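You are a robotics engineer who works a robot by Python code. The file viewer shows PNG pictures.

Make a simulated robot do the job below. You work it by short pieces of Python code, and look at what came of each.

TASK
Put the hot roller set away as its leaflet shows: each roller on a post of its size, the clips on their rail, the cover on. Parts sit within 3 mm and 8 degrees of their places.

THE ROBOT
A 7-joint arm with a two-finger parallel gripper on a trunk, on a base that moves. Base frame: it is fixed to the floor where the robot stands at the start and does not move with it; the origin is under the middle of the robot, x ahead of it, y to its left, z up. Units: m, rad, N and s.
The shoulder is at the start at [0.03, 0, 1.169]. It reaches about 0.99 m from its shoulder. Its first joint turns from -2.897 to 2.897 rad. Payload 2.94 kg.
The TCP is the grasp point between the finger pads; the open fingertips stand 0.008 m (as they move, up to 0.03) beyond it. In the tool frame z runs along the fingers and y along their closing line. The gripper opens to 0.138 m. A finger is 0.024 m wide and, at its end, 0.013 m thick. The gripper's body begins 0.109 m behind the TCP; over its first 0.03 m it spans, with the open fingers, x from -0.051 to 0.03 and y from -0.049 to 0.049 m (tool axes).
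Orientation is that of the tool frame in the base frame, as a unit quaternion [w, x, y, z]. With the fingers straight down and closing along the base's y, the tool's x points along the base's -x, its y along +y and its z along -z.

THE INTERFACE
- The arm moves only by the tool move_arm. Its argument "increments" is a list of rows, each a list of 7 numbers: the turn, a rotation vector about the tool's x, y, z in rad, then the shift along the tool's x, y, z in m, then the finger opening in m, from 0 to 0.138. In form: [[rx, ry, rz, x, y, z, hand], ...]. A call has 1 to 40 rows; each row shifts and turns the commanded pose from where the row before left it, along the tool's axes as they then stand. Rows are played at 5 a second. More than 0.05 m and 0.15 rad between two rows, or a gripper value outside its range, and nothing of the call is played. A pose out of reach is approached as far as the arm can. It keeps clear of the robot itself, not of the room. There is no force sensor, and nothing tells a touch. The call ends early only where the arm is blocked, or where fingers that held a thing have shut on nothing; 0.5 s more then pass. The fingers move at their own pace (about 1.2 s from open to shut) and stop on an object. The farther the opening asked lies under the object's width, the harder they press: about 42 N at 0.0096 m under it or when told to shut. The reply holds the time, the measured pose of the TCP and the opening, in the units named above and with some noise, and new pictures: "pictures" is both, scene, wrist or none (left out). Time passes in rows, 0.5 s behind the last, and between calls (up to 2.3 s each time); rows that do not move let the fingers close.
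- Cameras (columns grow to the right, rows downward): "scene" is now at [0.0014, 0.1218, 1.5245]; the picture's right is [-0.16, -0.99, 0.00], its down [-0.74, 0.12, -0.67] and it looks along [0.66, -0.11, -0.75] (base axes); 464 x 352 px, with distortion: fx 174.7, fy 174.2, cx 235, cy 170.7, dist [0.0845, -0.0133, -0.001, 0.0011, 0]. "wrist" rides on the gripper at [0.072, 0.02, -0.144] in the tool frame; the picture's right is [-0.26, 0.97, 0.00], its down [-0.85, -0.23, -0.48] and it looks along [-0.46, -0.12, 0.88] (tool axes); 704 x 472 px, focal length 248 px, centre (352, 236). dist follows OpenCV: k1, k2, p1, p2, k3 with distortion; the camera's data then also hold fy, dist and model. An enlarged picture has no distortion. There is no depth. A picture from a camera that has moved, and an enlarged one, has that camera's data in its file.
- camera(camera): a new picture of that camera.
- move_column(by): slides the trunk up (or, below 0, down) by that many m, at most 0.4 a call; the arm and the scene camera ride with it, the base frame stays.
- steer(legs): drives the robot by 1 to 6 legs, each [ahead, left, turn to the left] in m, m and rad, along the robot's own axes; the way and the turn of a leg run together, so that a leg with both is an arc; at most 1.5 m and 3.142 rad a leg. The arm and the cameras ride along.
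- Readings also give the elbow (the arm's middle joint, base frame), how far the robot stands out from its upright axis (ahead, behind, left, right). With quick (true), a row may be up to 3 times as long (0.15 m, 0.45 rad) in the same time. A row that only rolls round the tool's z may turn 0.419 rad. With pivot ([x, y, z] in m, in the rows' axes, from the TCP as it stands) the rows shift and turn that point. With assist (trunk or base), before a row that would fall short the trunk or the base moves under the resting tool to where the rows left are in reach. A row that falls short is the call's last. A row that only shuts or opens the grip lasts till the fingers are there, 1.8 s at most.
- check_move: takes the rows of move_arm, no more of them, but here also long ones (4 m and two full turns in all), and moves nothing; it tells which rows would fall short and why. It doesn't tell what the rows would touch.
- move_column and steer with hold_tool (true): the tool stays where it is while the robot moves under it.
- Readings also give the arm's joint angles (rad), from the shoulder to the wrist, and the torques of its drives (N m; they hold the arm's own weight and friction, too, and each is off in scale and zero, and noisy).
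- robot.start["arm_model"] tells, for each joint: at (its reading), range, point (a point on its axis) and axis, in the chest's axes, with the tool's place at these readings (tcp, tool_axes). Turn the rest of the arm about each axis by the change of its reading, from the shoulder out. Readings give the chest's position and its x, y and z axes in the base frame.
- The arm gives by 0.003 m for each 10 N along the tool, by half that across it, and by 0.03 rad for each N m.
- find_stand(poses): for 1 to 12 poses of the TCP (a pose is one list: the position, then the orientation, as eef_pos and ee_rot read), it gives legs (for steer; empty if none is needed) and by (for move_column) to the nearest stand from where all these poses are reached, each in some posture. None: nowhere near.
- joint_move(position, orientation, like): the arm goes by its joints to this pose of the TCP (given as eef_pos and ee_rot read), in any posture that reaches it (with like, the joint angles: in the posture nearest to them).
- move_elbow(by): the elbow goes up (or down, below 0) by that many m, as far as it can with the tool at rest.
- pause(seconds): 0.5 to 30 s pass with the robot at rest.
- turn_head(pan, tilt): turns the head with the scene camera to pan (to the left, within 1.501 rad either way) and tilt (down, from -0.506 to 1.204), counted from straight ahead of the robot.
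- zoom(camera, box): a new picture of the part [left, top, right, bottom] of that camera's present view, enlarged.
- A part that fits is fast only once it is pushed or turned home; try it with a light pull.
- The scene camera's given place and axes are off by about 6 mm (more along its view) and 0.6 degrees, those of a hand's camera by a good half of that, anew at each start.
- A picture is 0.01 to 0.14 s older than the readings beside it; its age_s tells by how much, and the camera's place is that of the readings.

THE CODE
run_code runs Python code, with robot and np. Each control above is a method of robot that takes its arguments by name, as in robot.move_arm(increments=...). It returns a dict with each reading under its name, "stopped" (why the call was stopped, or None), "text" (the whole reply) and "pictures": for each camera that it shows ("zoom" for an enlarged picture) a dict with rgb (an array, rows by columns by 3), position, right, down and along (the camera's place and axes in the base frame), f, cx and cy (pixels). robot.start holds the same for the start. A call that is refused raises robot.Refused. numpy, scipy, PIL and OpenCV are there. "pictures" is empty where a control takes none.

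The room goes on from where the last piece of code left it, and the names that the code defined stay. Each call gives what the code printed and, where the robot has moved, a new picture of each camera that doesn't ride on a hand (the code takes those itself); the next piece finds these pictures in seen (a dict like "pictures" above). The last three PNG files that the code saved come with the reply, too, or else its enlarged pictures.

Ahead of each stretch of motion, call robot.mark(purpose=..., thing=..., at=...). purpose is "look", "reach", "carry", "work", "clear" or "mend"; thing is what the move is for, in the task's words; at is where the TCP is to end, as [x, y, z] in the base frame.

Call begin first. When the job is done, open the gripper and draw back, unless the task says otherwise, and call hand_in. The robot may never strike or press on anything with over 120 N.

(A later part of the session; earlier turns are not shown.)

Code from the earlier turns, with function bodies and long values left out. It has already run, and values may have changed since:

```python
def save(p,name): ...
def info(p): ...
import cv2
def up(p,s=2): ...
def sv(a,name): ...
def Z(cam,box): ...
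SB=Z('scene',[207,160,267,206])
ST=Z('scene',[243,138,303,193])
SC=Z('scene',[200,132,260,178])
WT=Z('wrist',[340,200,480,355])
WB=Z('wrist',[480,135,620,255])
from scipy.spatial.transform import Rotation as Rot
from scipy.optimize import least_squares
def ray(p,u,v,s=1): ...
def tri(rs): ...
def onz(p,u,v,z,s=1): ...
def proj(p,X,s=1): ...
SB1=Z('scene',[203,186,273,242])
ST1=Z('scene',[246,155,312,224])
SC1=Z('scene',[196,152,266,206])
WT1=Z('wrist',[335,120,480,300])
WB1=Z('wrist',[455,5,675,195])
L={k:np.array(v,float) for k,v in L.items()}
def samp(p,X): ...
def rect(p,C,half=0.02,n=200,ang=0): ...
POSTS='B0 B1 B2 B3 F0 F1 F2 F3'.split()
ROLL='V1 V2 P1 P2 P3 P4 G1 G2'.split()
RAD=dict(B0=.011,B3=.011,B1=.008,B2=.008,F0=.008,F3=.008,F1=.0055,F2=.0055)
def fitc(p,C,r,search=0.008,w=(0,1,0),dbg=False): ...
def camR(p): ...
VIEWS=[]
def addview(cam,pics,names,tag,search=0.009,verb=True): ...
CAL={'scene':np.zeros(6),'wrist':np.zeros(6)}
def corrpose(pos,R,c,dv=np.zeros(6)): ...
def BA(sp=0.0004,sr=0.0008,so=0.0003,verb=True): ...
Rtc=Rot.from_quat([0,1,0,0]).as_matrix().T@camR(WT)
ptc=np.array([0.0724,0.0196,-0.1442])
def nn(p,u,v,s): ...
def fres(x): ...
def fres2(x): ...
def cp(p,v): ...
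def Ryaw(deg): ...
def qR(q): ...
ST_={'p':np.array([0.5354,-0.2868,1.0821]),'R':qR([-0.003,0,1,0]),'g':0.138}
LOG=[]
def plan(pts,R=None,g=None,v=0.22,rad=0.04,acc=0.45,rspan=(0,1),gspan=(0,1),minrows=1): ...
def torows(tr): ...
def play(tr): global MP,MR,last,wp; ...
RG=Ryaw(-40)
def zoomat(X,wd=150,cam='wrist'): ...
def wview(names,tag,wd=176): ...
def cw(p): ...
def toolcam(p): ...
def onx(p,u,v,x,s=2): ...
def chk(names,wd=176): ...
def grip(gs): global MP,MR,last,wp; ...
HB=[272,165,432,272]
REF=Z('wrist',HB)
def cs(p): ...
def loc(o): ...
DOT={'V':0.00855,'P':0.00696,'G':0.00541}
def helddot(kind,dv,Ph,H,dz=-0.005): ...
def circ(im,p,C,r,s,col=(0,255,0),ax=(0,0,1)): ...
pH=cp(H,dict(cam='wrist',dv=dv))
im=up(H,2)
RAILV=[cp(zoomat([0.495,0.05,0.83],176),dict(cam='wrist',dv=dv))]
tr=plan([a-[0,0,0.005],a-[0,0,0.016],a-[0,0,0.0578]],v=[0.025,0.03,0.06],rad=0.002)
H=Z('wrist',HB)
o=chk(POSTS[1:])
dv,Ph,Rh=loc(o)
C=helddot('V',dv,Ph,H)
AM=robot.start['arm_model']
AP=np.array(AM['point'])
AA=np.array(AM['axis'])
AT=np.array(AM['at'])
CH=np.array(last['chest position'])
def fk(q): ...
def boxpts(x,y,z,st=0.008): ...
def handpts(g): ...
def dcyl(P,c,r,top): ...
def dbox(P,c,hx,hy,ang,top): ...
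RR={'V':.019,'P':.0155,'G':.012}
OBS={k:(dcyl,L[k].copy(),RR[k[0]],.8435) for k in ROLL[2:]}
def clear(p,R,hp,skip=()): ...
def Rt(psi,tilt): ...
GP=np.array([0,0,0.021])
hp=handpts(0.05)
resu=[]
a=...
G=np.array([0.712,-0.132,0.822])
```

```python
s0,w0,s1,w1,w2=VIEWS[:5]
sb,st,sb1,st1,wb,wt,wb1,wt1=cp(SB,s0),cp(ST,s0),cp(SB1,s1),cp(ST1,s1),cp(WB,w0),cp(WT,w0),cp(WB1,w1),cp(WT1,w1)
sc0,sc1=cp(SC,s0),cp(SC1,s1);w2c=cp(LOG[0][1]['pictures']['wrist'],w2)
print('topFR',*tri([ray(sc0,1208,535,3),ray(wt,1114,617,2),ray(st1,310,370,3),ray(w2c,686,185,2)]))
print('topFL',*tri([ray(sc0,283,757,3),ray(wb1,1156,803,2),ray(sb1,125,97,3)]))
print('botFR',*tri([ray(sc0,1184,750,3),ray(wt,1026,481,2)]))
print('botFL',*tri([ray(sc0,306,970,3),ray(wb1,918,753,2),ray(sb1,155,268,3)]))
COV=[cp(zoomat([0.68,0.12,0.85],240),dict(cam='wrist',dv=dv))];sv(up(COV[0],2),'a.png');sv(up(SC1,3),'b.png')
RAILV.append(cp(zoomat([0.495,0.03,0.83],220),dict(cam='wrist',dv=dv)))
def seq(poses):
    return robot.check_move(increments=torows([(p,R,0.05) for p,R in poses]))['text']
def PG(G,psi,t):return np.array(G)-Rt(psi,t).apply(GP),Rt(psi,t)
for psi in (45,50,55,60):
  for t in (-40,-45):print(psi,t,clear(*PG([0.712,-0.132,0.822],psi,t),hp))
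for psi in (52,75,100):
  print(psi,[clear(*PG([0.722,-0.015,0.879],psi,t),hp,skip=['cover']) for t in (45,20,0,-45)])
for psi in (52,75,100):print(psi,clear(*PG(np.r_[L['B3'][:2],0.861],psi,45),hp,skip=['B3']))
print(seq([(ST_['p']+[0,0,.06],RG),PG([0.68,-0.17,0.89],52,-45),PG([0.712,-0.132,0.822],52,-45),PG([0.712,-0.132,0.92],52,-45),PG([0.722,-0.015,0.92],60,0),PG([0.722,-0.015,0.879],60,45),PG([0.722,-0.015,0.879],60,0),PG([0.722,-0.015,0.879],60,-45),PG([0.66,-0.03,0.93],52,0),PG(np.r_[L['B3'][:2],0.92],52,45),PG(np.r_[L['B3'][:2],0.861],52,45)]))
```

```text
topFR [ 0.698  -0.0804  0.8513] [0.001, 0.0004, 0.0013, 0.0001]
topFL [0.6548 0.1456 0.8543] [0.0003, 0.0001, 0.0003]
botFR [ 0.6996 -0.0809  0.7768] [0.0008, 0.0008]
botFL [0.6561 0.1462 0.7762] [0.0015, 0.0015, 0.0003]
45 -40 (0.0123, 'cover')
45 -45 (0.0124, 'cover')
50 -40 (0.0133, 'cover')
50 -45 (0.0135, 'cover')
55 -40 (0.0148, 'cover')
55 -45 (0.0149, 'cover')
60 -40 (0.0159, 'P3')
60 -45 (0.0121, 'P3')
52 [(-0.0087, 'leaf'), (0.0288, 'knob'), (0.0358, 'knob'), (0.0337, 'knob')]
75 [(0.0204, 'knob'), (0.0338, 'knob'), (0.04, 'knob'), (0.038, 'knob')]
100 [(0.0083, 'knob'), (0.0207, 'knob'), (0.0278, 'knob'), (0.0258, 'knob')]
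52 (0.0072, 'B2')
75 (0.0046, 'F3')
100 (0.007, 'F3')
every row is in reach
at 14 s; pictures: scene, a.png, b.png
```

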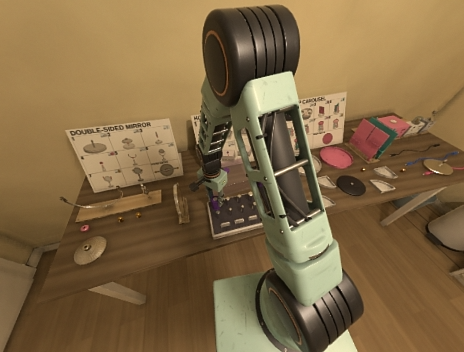

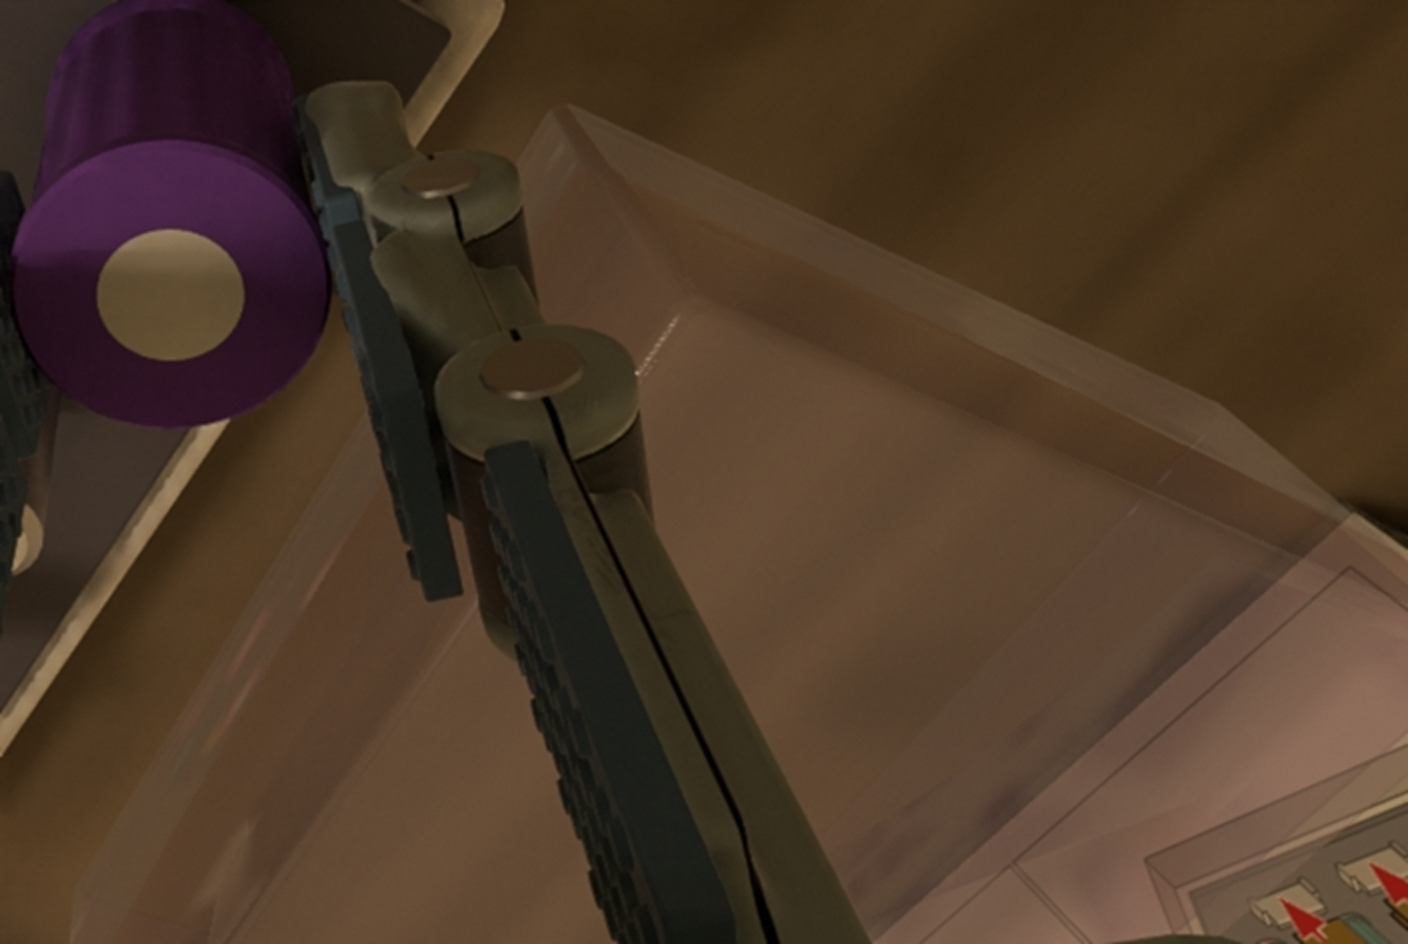

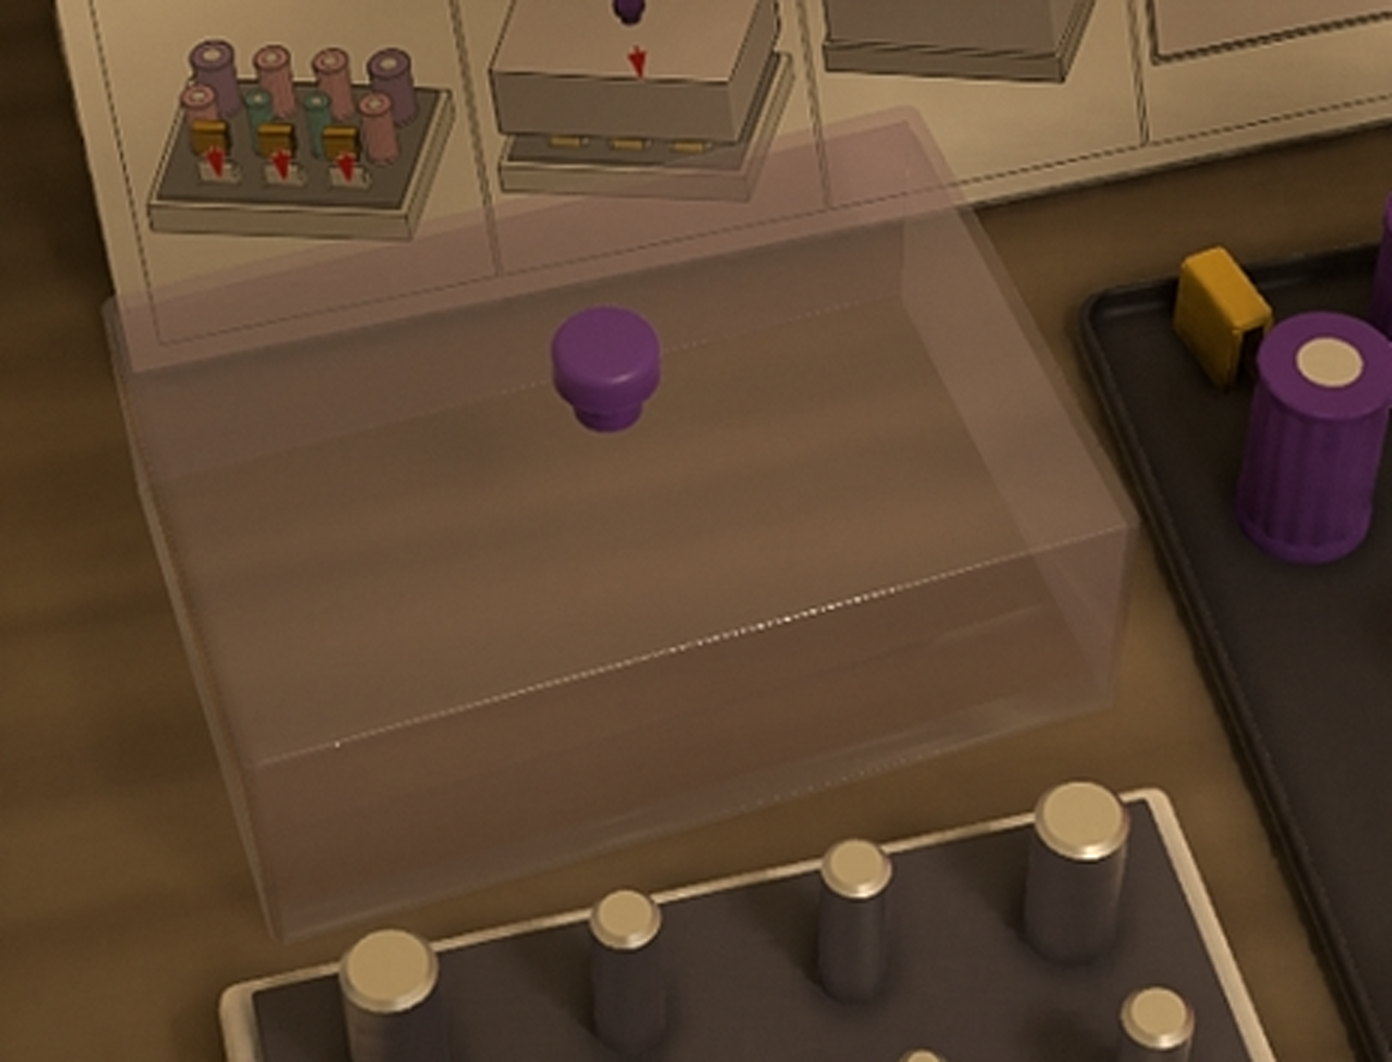

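```python
def plane(p,a,b,s):
    o,d1=ray(p,*a,s);_,d2=ray(p,*b,s);n=np.cross(d1,d2);return o,n/np.linalg.norm(n)
def hit(pl,r_):
    o,d=r_;return o+d*((pl[0]-o)@pl[1])/(d@pl[1])
pl1=plane(sc1,(337,744),(1000,560),3);pl0=plane(sc0,(320,746),(1100,560),3)
for r_ in (ray(COV[0],678,317,2),ray(COV[0],640,373,2),ray(w2c,703,129,2),ray(wt,1135,613,2)):print(hit(pl1,r_),hit(pl0,r_))
print('botFL',*tri([ray(sc1,280,942,3),ray(COV[0],562,101,2),ray(wb1,918,753,2)]))
print('topFL',*tri([ray(sc1,245,770,3),ray(COV[0],680,282,2),ray(wb1,1156,803,2)]))
print('knob',*tri([ray(sc0,654,352,3),ray(sc1,606,347,3)]))
for z in (0.852,0.854,0.856):
    print(z,[onz(sc1,*uv,z,3)[:2] for uv in ((245,770),(1139,520),(913,104),(102,302))],'stem front',onz(sc1,609,432,z,3)[:2],np.linalg.norm(onz(sc1,574,405,z,3)-onz(sc1,642,405,z,3)))
```

```text
[0.6563 0.1423 0.8532] [0.6553 0.1426 0.8547]
[0.6589 0.1324 0.8521] [0.6576 0.1329 0.8542]
[ 0.6937 -0.0642  0.8549] [ 0.6937 -0.0641  0.8539]
[ 0.6983 -0.0739  0.8512] [ 0.6972 -0.0744  0.8522]
botFL [0.6557 0.1457 0.7759] [0.0011, 0.0006, 0.0008]
topFL [0.6543 0.146  0.8535] [0.0008, 0.0016, 0.0009]
knob [0.7527 0.0469 0.88  ] [0.0001, 0.0001]
0.852 [array([0.6563, 0.1459]), array([ 0.6995, -0.0811]), array([ 0.857, -0.052]), array([0.8141, 0.1756])] stem front [0.7486 0.0476] 0.0176544978153025
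0.854 [array([0.6549, 0.1457]), array([ 0.6979, -0.0806]), array([ 0.855 , -0.0516]), array([0.8122, 0.1753])] stem front [0.7469 0.0477] 0.017601937550785485
0.856 [array([0.6534, 0.1456]), array([ 0.6964, -0.0801]), array([ 0.8529, -0.0511]), array([0.8103, 0.1751])] stem front [0.7451 0.0479] 0.017549377286268465
at 14 s; pictures: none, as the robot has not moved
```

```python
OBS['cover']=(dbox,np.array([.755,.047]),.08,.115,10.7,.855);OBS['knob']=(dcyl,[.754,.047],.014,.881)
def pathclear(tr,skip=()):
    out=[];p0,R0_=ST_['p'],ST_['R']
    for p,R,g in tr:
        h=handpts(g);Rm=R0_*Rot.from_rotvec((R0_.inv()*R).as_rotvec()/2)
        out.append(min(clear((p+p0)/2,Rm,h,skip),clear(p,R,h,skip)));p0,R0_=p,R
    return min(out)
def fl(x):return [float(round(a,4)) for a in x]
play(plan([ST_['p']-[0,0,0.0012]],v=0.02))
robot.mark(purpose='clear',thing='large purple roller',at=fl(ST_['p']+[0,0,0.07]))
grip([0.05])
H=Z('wrist',HB);o=chk(POSTS[1:]);dv,Ph,Rh=loc(o);C=helddot('V',dv,Ph,H);print((L['B0']-C)*1e3)
L['tB0']=C.copy();RAD['tB0']=DOT['V']
G1_=np.array([0.7121,-0.1319,0.819]);pg,Rg=PG(G1_,55,-45)
a=ST_['p'].copy()
tr=plan([np.r_[a[:2],0.965],np.r_[pg[:2],0.93],pg],R=Rg,g=0.052,v=[0.12,0.12,0.07],rad=0.04,rspan=(0.1,0.75))
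OBS['V1']=(dcyl,G1_,.019,.8435)
print(len(tr),pathclear(tr),pathclear(tr,['V1','B0']),robot.check_move(increments=torows(tr))['text'])
for p,R,g in tr:print(p,clear(p,R,handpts(g)))
sv(np.hstack([REF['rgb'],H['rgb']]),'b.png')
```

```text
rows 1 t 14.1 stop None cmd [0.5894 0.1145 0.883 ] gap 0.0372
  read-cmd mm [-0.1  0.7  2.1] cam-cmd [-0.3 -0.1  1.6] rot mrad [ 0.5 -4.4 -2.3] [ 2.2 -3.8 -0.8] tq [0.29, -12.19, 0.81, -2.34, -0.07, -0.35, -0.07]
t 14.7 stop None gap 0.0501 read-cmd [-1.5  1.   0.1] cam-cmd [-1.9  0.8 -0.1] [ 1.5 -2.  -1.8] [-0.14, -14.68, 1.58, -2.77, 0.11, -0.21, -0.09]
B1 [-1.72  0.24] 7.9 0.61 | F0 [-2.    0.06] 8.02 0.61 | F1 [-1.88  0.16] 5.4 0.78 | F2 [-1.82 -0.17] 5.58 0.86 | F3 [-1.68 -0.24] 8.1 0.78 | 
  loc dv [ 1.85 -0.37 -0.37  0.19 -0.8  -1.06] rms 0.51 hand-cmd [ 0.03  0.36 -0.45] [ 1.7 -2.8 -2.9]
  dot [0.5888 0.116  0.8801] inl 1.0 dot-hand [-0.61  1.06 -2.49]
[ -0.0219   0.2788 -17.1609]
25 (0.0052, 'B0') (0.0138, 'P3') every row is in reach
[0.5894 0.1145 0.8897] (0.0052, 'B0')
[0.5894 0.1145 0.9085] (0.0052, 'B0')
[0.5894 0.1144 0.9292] (0.0211, 'B0')
[0.5917 0.1093 0.9489] (0.0398, 'B0')
[0.5986 0.0938 0.9598] (0.0517, 'B0')
[0.6069 0.0749 0.9596] (0.0523, 'B0')
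[0.6152 0.0561 0.9571] (0.0546, 'B0')
[0.6235 0.0372 0.9545] (0.0534, 'B2')
[0.6318 0.0184 0.952 ] (0.056, 'B3')
[ 0.6402 -0.0004  0.9494] (0.0535, 'B3')
[ 0.6485 -0.0192  0.9469] (0.0591, 'B3')
[ 0.6568 -0.0381  0.9443] (0.0578, 'cover')
[ 0.6651 -0.0569  0.9418] (0.0523, 'cover')
[ 0.6734 -0.0757  0.9392] (0.052, 'cover')
[ 0.6817 -0.0945  0.9367] (0.0557, 'cover')
[ 0.69   -0.1132  0.9339] (0.0551, 'cover')
[ 0.697  -0.1291  0.9269] (0.0509, 'cover')
[ 0.7014 -0.1391  0.9148] (0.0418, 'V1')
[ 0.7032 -0.1432  0.9014] (0.0296, 'V1')
[ 0.7036 -0.1441  0.8889] (0.0178, 'V1')
[ 0.7036 -0.1441  0.8768] (0.0082, 'V1')
[ 0.7036 -0.1441  0.8647] (0.0069, 'V1')
[ 0.7036 -0.1441  0.8526] (0.0069, 'V1')
[ 0.7036 -0.1441  0.8405] (0.007, 'V1')
[ 0.7036 -0.1441  0.8338] (0.007, 'V1')
at 15 s; pictures: scene, b.png
```

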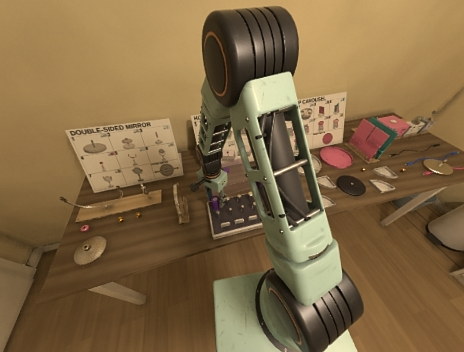

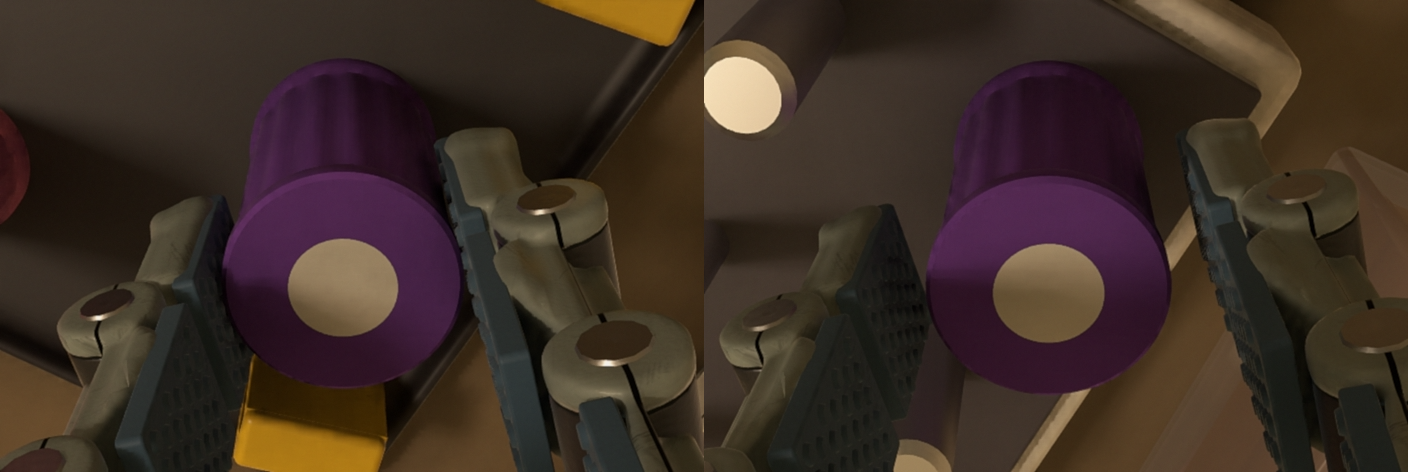

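```python
ST_['R']=Rot.from_rotvec([0.0005,-0.0022,-0.0023])*ST_['R'];ST_['p']=ST_['p']+[0,0.0004,-0.0003]
a=ST_['p'].copy()
tr=plan([np.r_[a[:2],0.965],np.r_[pg[:2],0.93],pg],R=Rg,g=0.052,v=[0.12,0.12,0.07],rad=0.04,rspan=(0.1,0.75))
robot.mark(purpose='mend',thing='upside-down purple roller',at=fl(pg))
play(tr);print(last['joint angles'],last['elbow'])
sv(up(wp,2),'a.png');sv(up(zoomat(G1_,60,'scene'),2),'c.png')
H=Z('wrist',[262,160,442,281]);pH=cw(H);im=up(H,2)
circ(im,pH,np.r_[G1_[:2],0.843],0.019,2);circ(im,pH,np.r_[G1_[:2],0.783],0.019,2)
u,v=proj(toolcam(H),GP,2);cv2.circle(im,(int(u),int(v)),4,(255,0,0),-1);sv(im,'b.png')
```

```text
rows 25 t 20.1 stop None cmd [ 0.7036 -0.1441  0.8338] gap 0.0531
  read-cmd mm [ 0.3 -0.3 -0.7] cam-cmd [-1.   0.1  0.3] rot mrad [ 0.2 -1.5  2.7] [-3.2 -0.4  3.8] tq [0.14, -15.72, 11.1, 0.49, 0.62, -0.63, -0.05]
[1.351, 1.405, 1.025, 1.773, -0.548, 0.517, -1.342] [0.3031, -0.3728, 1.2121]
at 20 s; pictures: scene, a.png, c.png, b.png
```

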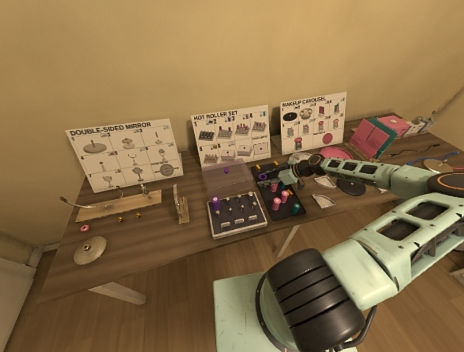

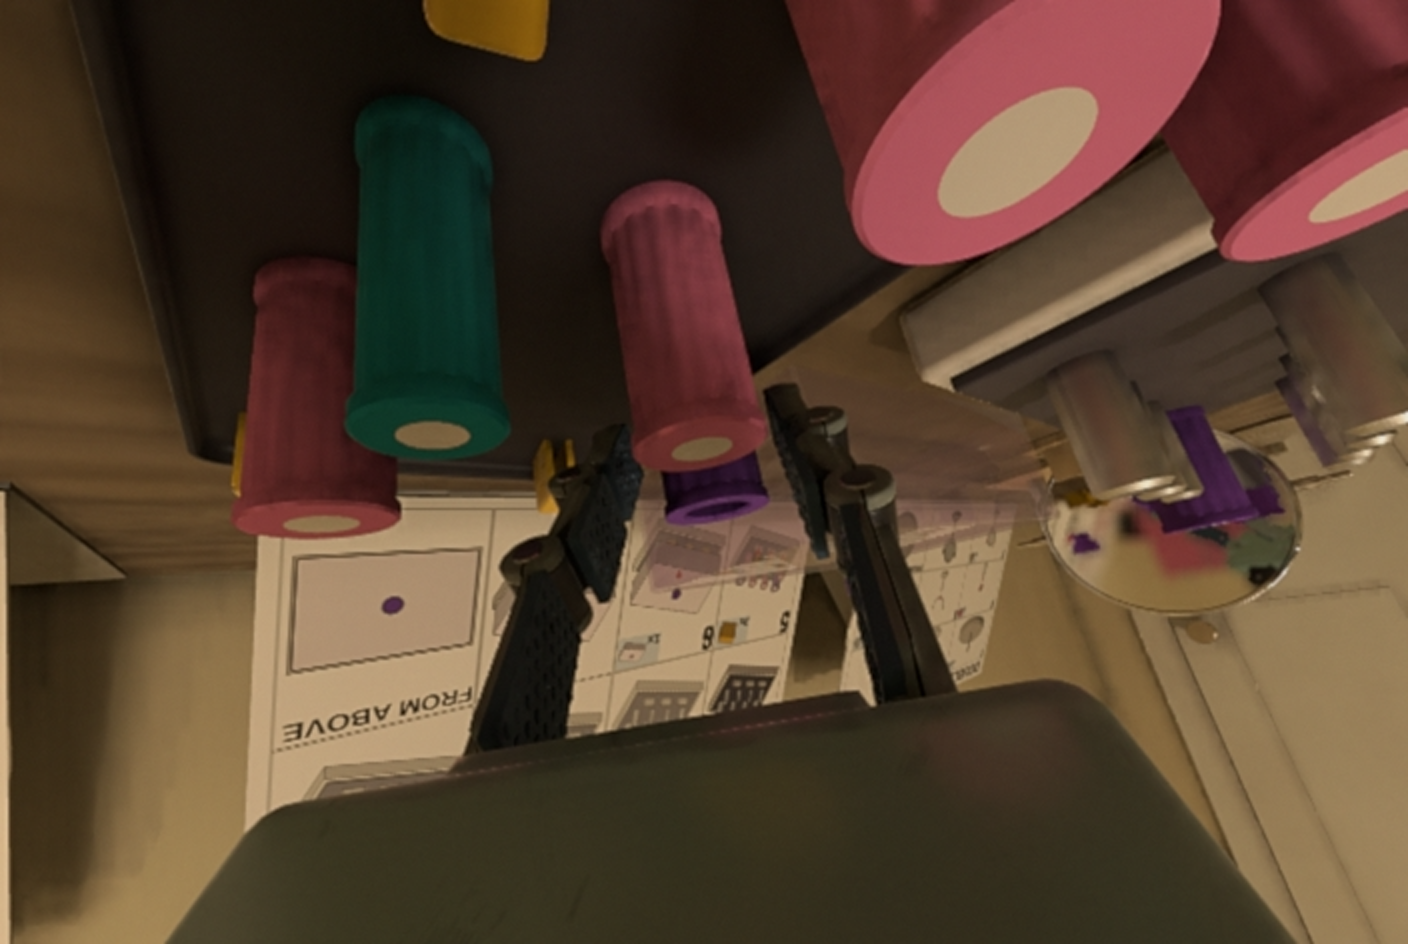

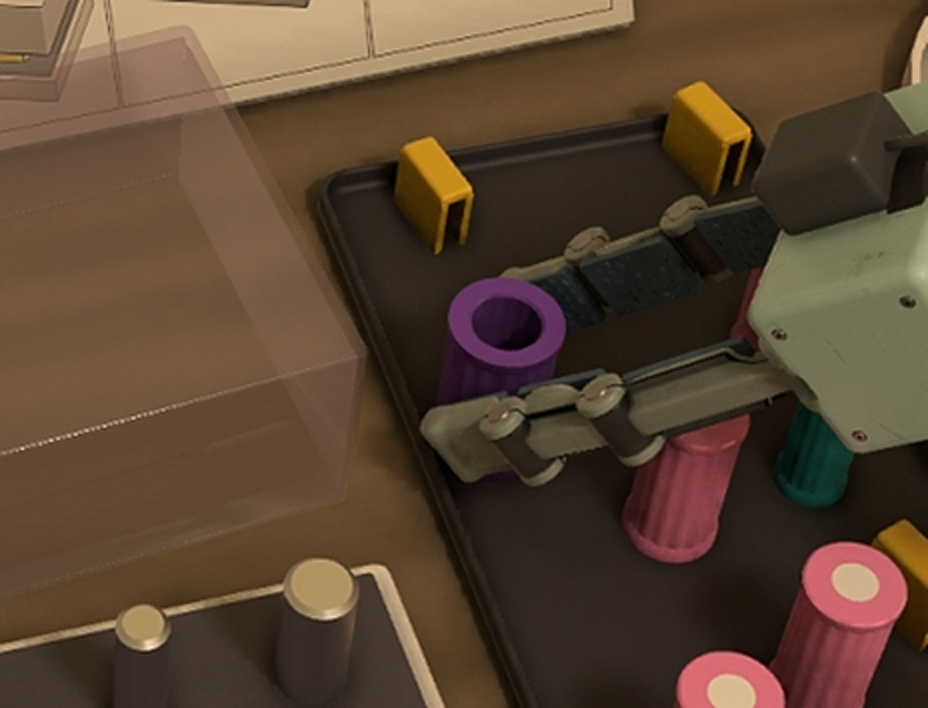

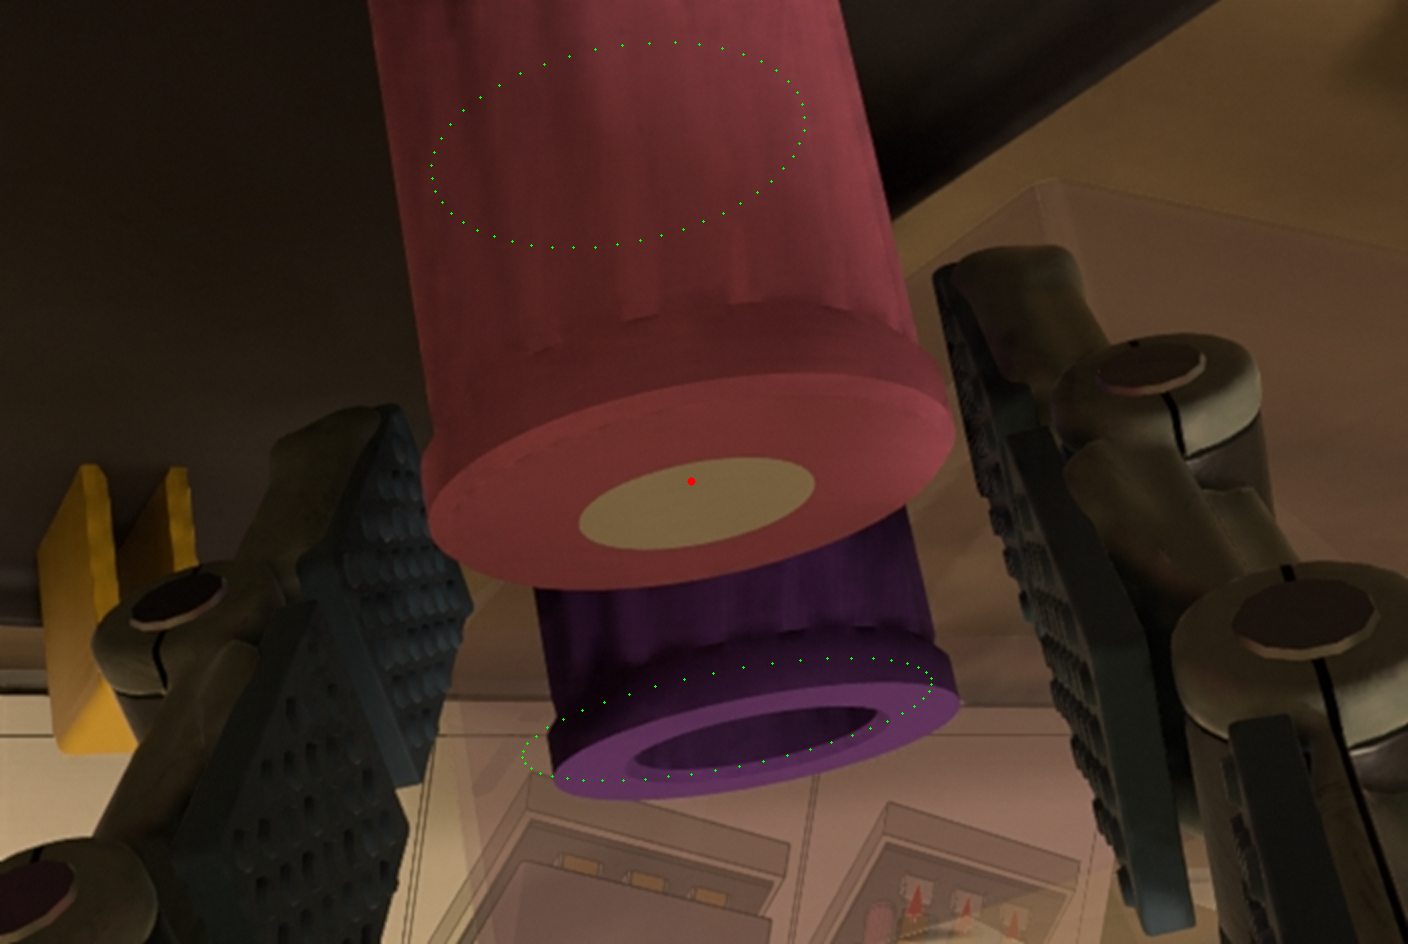

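```python
o=chk(['P1','P2','P3','P4','G2'],300)
im=up(H,2);circ(im,pH,L['P3'],0.00696,2);circ(im,pH,L['P3']-[0,0,0.002],0.0155,2);sv(im,'b.png')
sS=cs(Z('scene',[250,140,330,205]));sv(up(sS,3),'a.png')
sT=cs(zoomat(G1_,60,'scene'))
print(tri([ray(sT,506,323,2),ray(pH,757,741,2)]))
for k in ('P2','P1'):
    f=fitc(sS,L[k],RAD[k]);print(k,f and (f['C']-L[k])*1e3)
im=up(sT,3);circ(im,sT,np.r_[G1_[:2],0.843],0.019,3);circ(im,sT,np.r_[G1_[:2],0.783],0.019,3);circ(im,sT,np.r_[L['P3'][:2],0.781],0.0155,3);sv(im,'c.png')
```

```text
P2 [-0.37  6.07] 7.41 1.0 | P3 [3.81 7.54] 7.44 1.0 | P4 [8.4  4.22] 7.47 1.0 | G2 [4.9  4.54] 5.8 1.0 | 
(array([ 0.7101, -0.1306,  0.8451]), [0.0001, 0.0001])
P2 [0.2043 0.004  0.    ]
P1 [ 0.2293 -0.093   0.    ]
at 20 s; pictures: b.png, a.png, c.png
```

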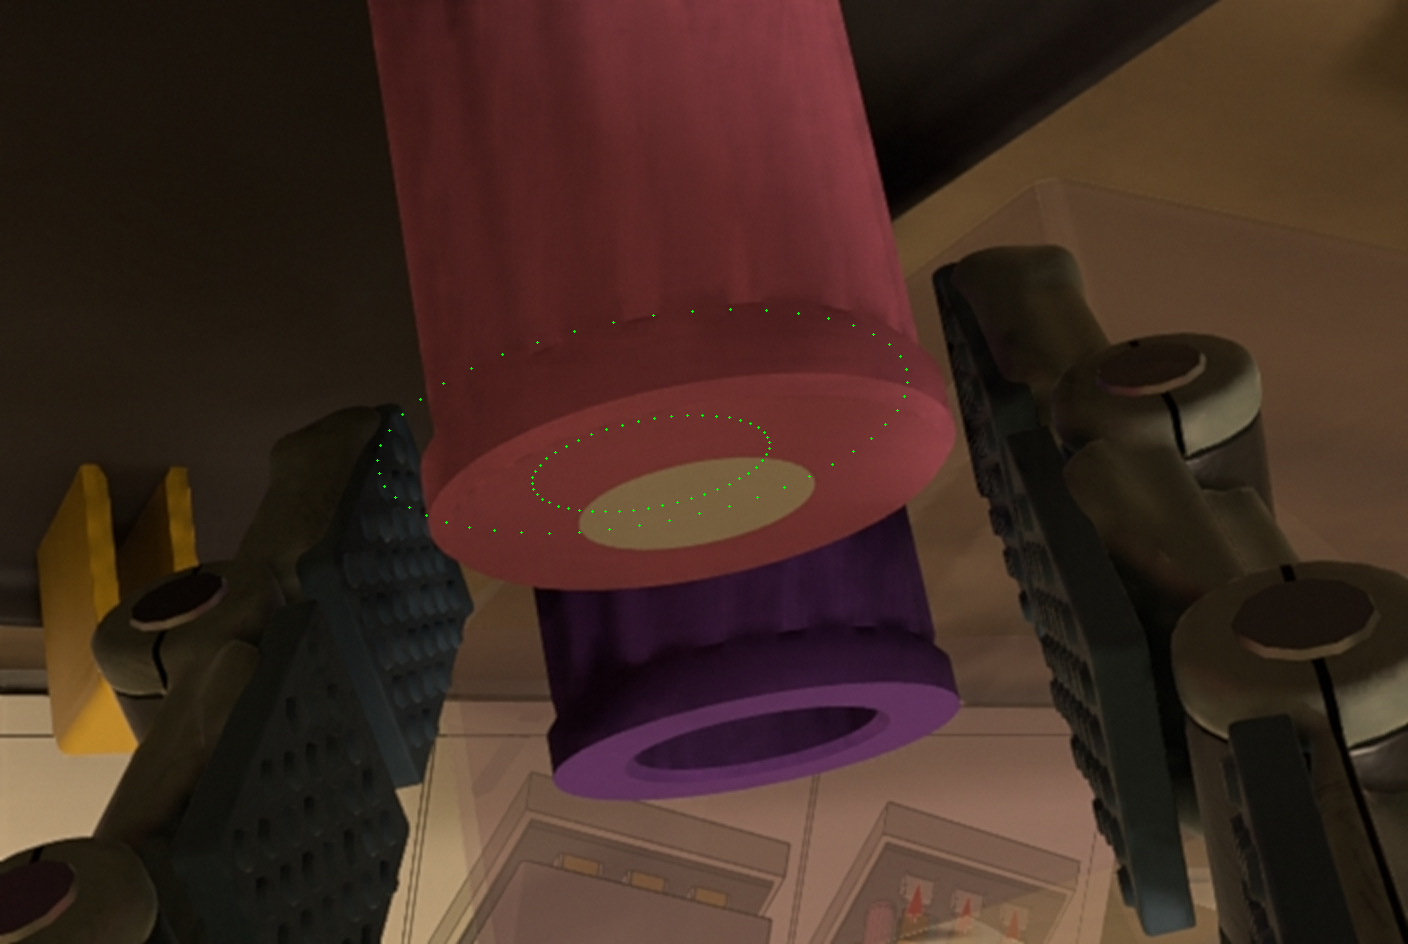

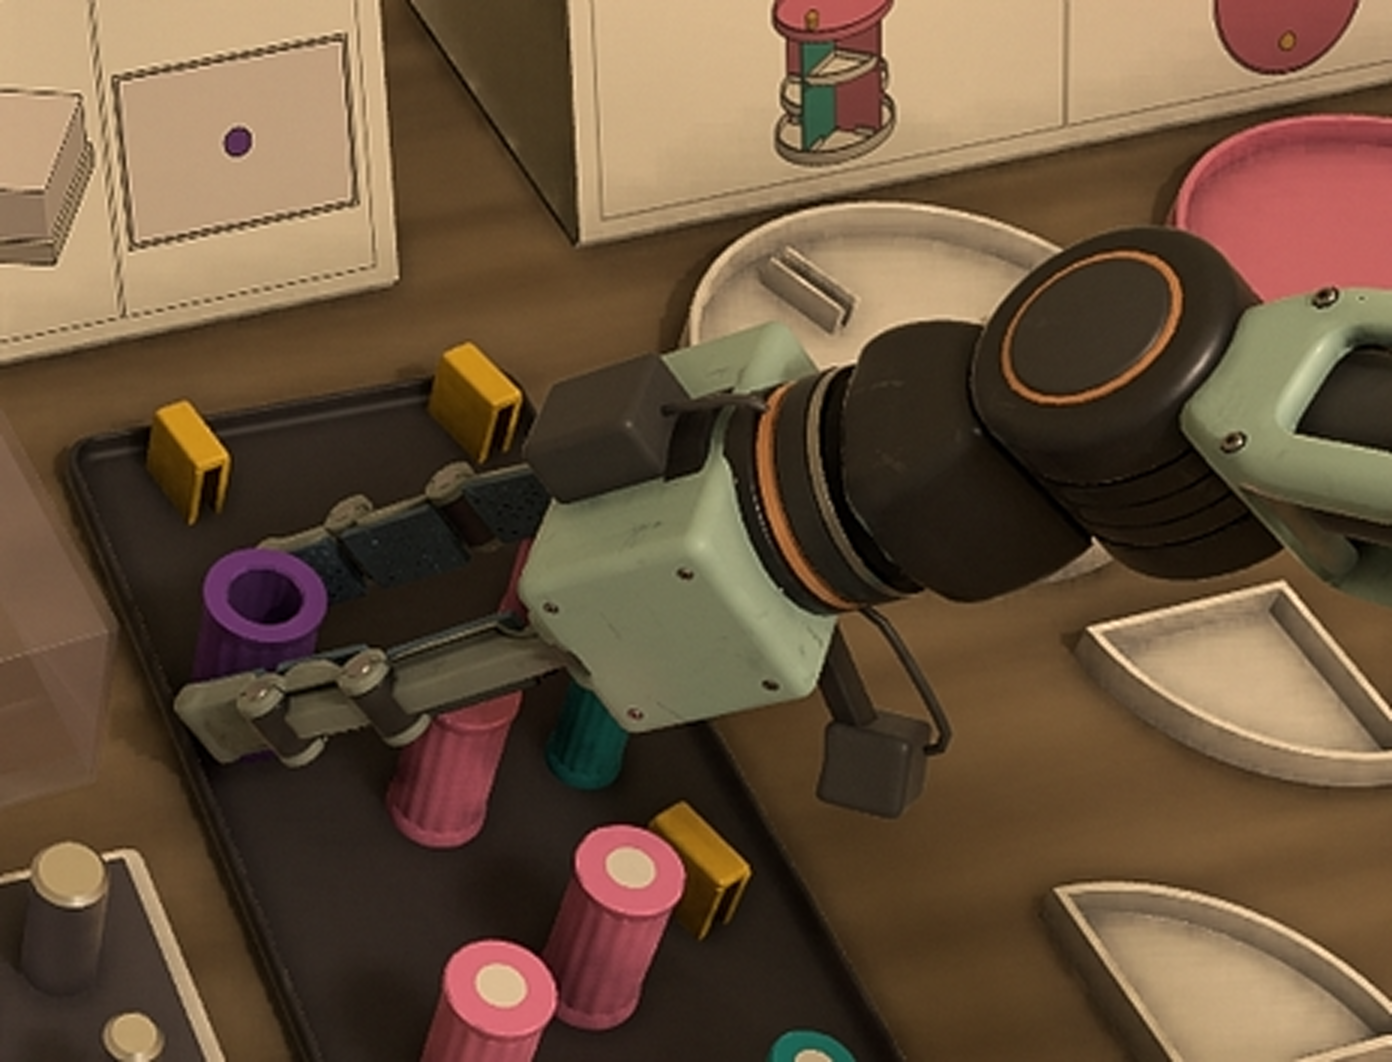

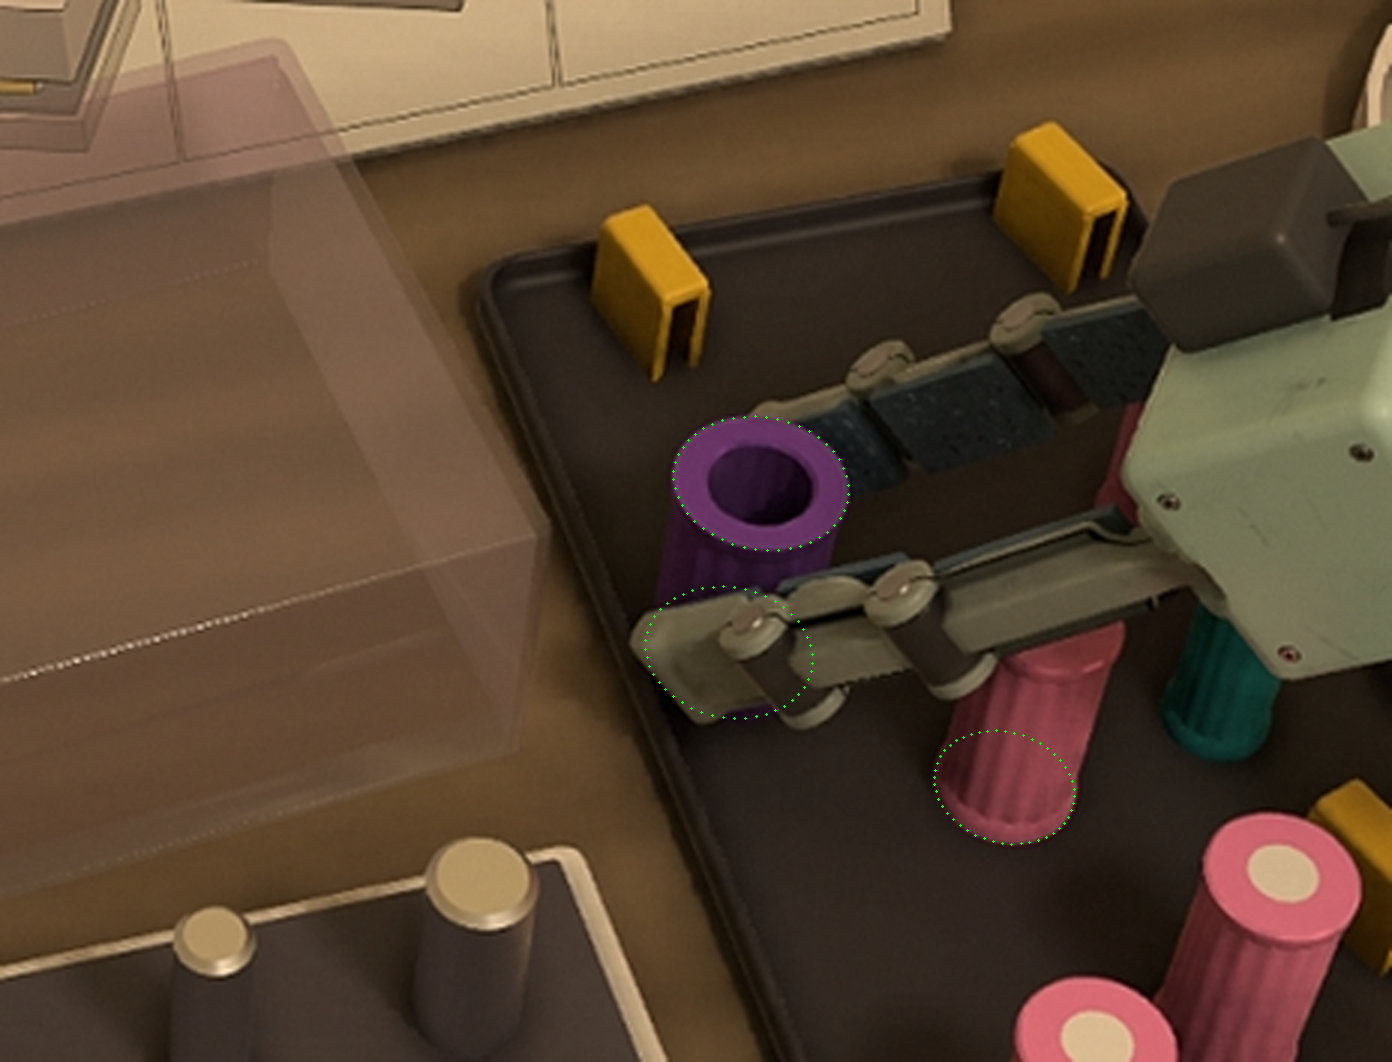

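```python
def loc(o,sp=0.001,sr=0.0015):
    pos=np.array(wp['position']);R=camR(wp)
    def res(d):
        P,Rc=corrpose(pos,R,CAL['wrist'],d);q=(np.array([L[k] for k in o])-P)@Rc
        sg=np.hypot(0.0002,0.00012/q[:,2:])
        return np.r_[((q[:,:2]/q[:,2:]-np.array([b['n'] for b in o.values()]))/sg).ravel(),d/np.array([sp]*3+[sr]*3)]
    f=least_squares(res,np.zeros(6),x_scale=1e-3,loss='soft_l1',f_scale=2)
    P,Rc=corrpose(pos,R,CAL['wrist'],f.x);Pt,Rt_=corrpose(ptc,Rtc,CAL['wrist'])
    Rh=Rc@Rt_.T;Ph=P-Rh@Pt
    print('  loc dv',(f.x*1e3).round(2),'rms %.2f'%np.sqrt((f.fun[:-6]**2).mean()),'hand-cmd',((Ph-ST_['p'])*1e3).round(2),((Rot.from_matrix(Rh)*ST_['R'].inv()).as_rotvec()*1e3).round(1))
    return f.x,Ph,Rot.from_matrix(Rh)
dv,Ph,Rh=loc(o,0.003,0.004);print('G in tool',Rh.inv().apply(G1_-Ph))
VTILT=dict(cam='wrist',pos=np.array(wp['position']),R=camR(wp),obs=o,tag='wt')
for uv in ((525,445),(650,352),(563,502),(680,400),(660,478),(553,385)):
    o_,d=ray(sS,*uv,3);o_=Rh.inv().apply(o_-Ph);d=Rh.inv().apply(d);print(uv,[o_+d*(y-o_[1])/d[1] for y in (-0.012,0,0.012)])
_hp0=handpts
def handpts(g):return np.vstack([_hp0(g),boxpts((-.095,-.05),(-.02,.02),(-.175,-.125),.012)])
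hp=handpts(0.046)
for psi in (70,75,80,85):print(psi,[clear(*PG([0.725,-0.02,0.874],psi,t),hp) for t in (45,20,0,-45)],clear(*PG([0.725,-0.02,0.874],psi,45),hp,['cover']))
for psi in (45,50,55,60,100):print(psi,clear(*PG(np.r_[L['B3'][:2],0.864],psi,45),hp,skip=['B3']),clear(*PG(np.r_[L['B3'][:2],0.864],psi,45),hp,skip=POSTS))
```

```text
loc dv [ 0.31 -2.82 -2.43  1.53  0.09 -1.05] rms 0.15 hand-cmd [-0.57 -2.74 -2.  ] [-1.7 -0.3  2.8]
G in tool [-0.0033  0.0011  0.0214]
(525, 445) [array([-0.0364, -0.012 , -0.1005]), array([-0.044 ,  0.    , -0.1099]), array([-0.0517,  0.012 , -0.1193])]
(650, 352) [array([-0.0529, -0.012 , -0.1529]), array([-0.0603,  0.    , -0.1612]), array([-0.0676,  0.012 , -0.1696])]
(563, 502) [array([-0.0139, -0.012 , -0.0987]), array([-0.022 ,  0.    , -0.1081]), array([-0.0302,  0.012 , -0.1176])]
(680, 400) [array([-0.0354, -0.012 , -0.1514]), array([-0.0431,  0.    , -0.1597]), array([-0.0508,  0.012 , -0.1681])]
(660, 478) [array([-0.0126, -0.012 , -0.1306]), array([-0.0207,  0.    , -0.1394]), array([-0.0289,  0.012 , -0.1482])]
(553, 385) [array([-0.0525, -0.012 , -0.1209]), array([-0.0599,  0.    , -0.1299]), array([-0.0672,  0.012 , -0.1389])]
70 [(0.0049, 'cover'), (0.0074, 'cover'), (0.011, 'cover'), (0.0049, 'cover')] (0.0254, 'leaf')
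75 [(0.0049, 'cover'), (0.0074, 'cover'), (0.011, 'cover'), (0.0049, 'cover')] (0.0261, 'knob')
80 [(0.0049, 'cover'), (0.0074, 'cover'), (0.011, 'cover'), (0.0049, 'cover')] (0.0242, 'knob')
85 [(0.0049, 'cover'), (0.0074, 'cover'), (0.011, 'cover'), (0.0049, 'cover')] (0.0222, 'knob')
45 (0.0045, 'B2') (0.02, 'knob')
50 (0.0073, 'B2') (0.0284, 'knob')
55 (0.0104, 'B2') (0.0329, 'base')
60 (0.011, 'F3') (0.0329, 'base')
100 (0.009, 'F3') (0.0329, 'base')
at 20 s; pictures: none, as the robot has not moved
```

```python
def handpts(g):return np.vstack([_hp0(g),boxpts((-.07,-.05),(-.02,.02),(-.175,-.12),.012)])
grip([0.043,0.039,0.0345])
assert 0.036<last['finger_gap']<0.039
gt=Rh.inv().apply(G1_-Ph);gt[1]=0
OBS.pop('V1')
LAY=np.array([0.725,-0.02,0.873]);Rl=Rt(75,45);pl=LAY-Rl.apply(gt)
a=ST_['p'].copy()
tr=plan([a+[0,0,0.10],pl+[0,0,0.045],pl+[0,0,0.012]],R=Rl,v=[0.10,0.05,0.05],rad=[0.03,0.025],rspan=(0.12,0.9))
def heldclear(tr,pts,skip=()):return min(clear(p,R,pts,skip) for p,R,g in tr)
ax=Rh.inv().apply([0,0,1]);e1=np.array([0,1.,0]);e2=np.cross(ax,e1)
rp=np.array([gt+ax*h+0.019*(np.cos(t)*e1+np.sin(t)*e2) for h in np.linspace(-.039,.025,5) for t in np.linspace(0,6.28,16)])
print(len(tr),pathclear(tr),heldclear(tr,rp),robot.check_move(increments=torows(tr))['text'])
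assert heldclear(tr,rp)[0]>0.008 and pathclear(tr)[0]>0.008
robot.mark(purpose='mend',thing='upside-down purple roller',at=fl(pl))
play(tr);print(last['joint angles'],last['elbow'])
sv(up(wp,2),'a.png');sT=cs(zoomat(LAY,60,'scene'));sv(up(sT,3),'c.png')
```

```text
t 21.3 stop None gap 0.0383 read-cmd [-0.7 -0.8  0.4] cam-cmd [-0.9 -1.1  0.5] [-3.2 -0.3  1.8] [-0.29, -14.91, 11.09, 0.71, 0.66, -0.48, -0.1]
21 (0.0129, 'P3') (0.0111, 'cover') every row is in reach
rows 21 t 26.0 stop None cmd [ 0.7283 -0.0076  0.9024] gap 0.0383
  read-cmd mm [1.1 0.8 1. ] cam-cmd [ 0.2 -0.9 -0.6] rot mrad [ 2.  -3.2 -1. ] [ 1.3 -3.5 -1.6] tq [0.31, -21.25, 4.14, -4.41, -0.51, 0.96, -0.11]
[-0.087, 1.147, 0.461, 1.216, -0.991, 1.566, -0.497] [0.533, 0.0122, 1.2892]
at 26 s; pictures: scene, a.png, c.png
```

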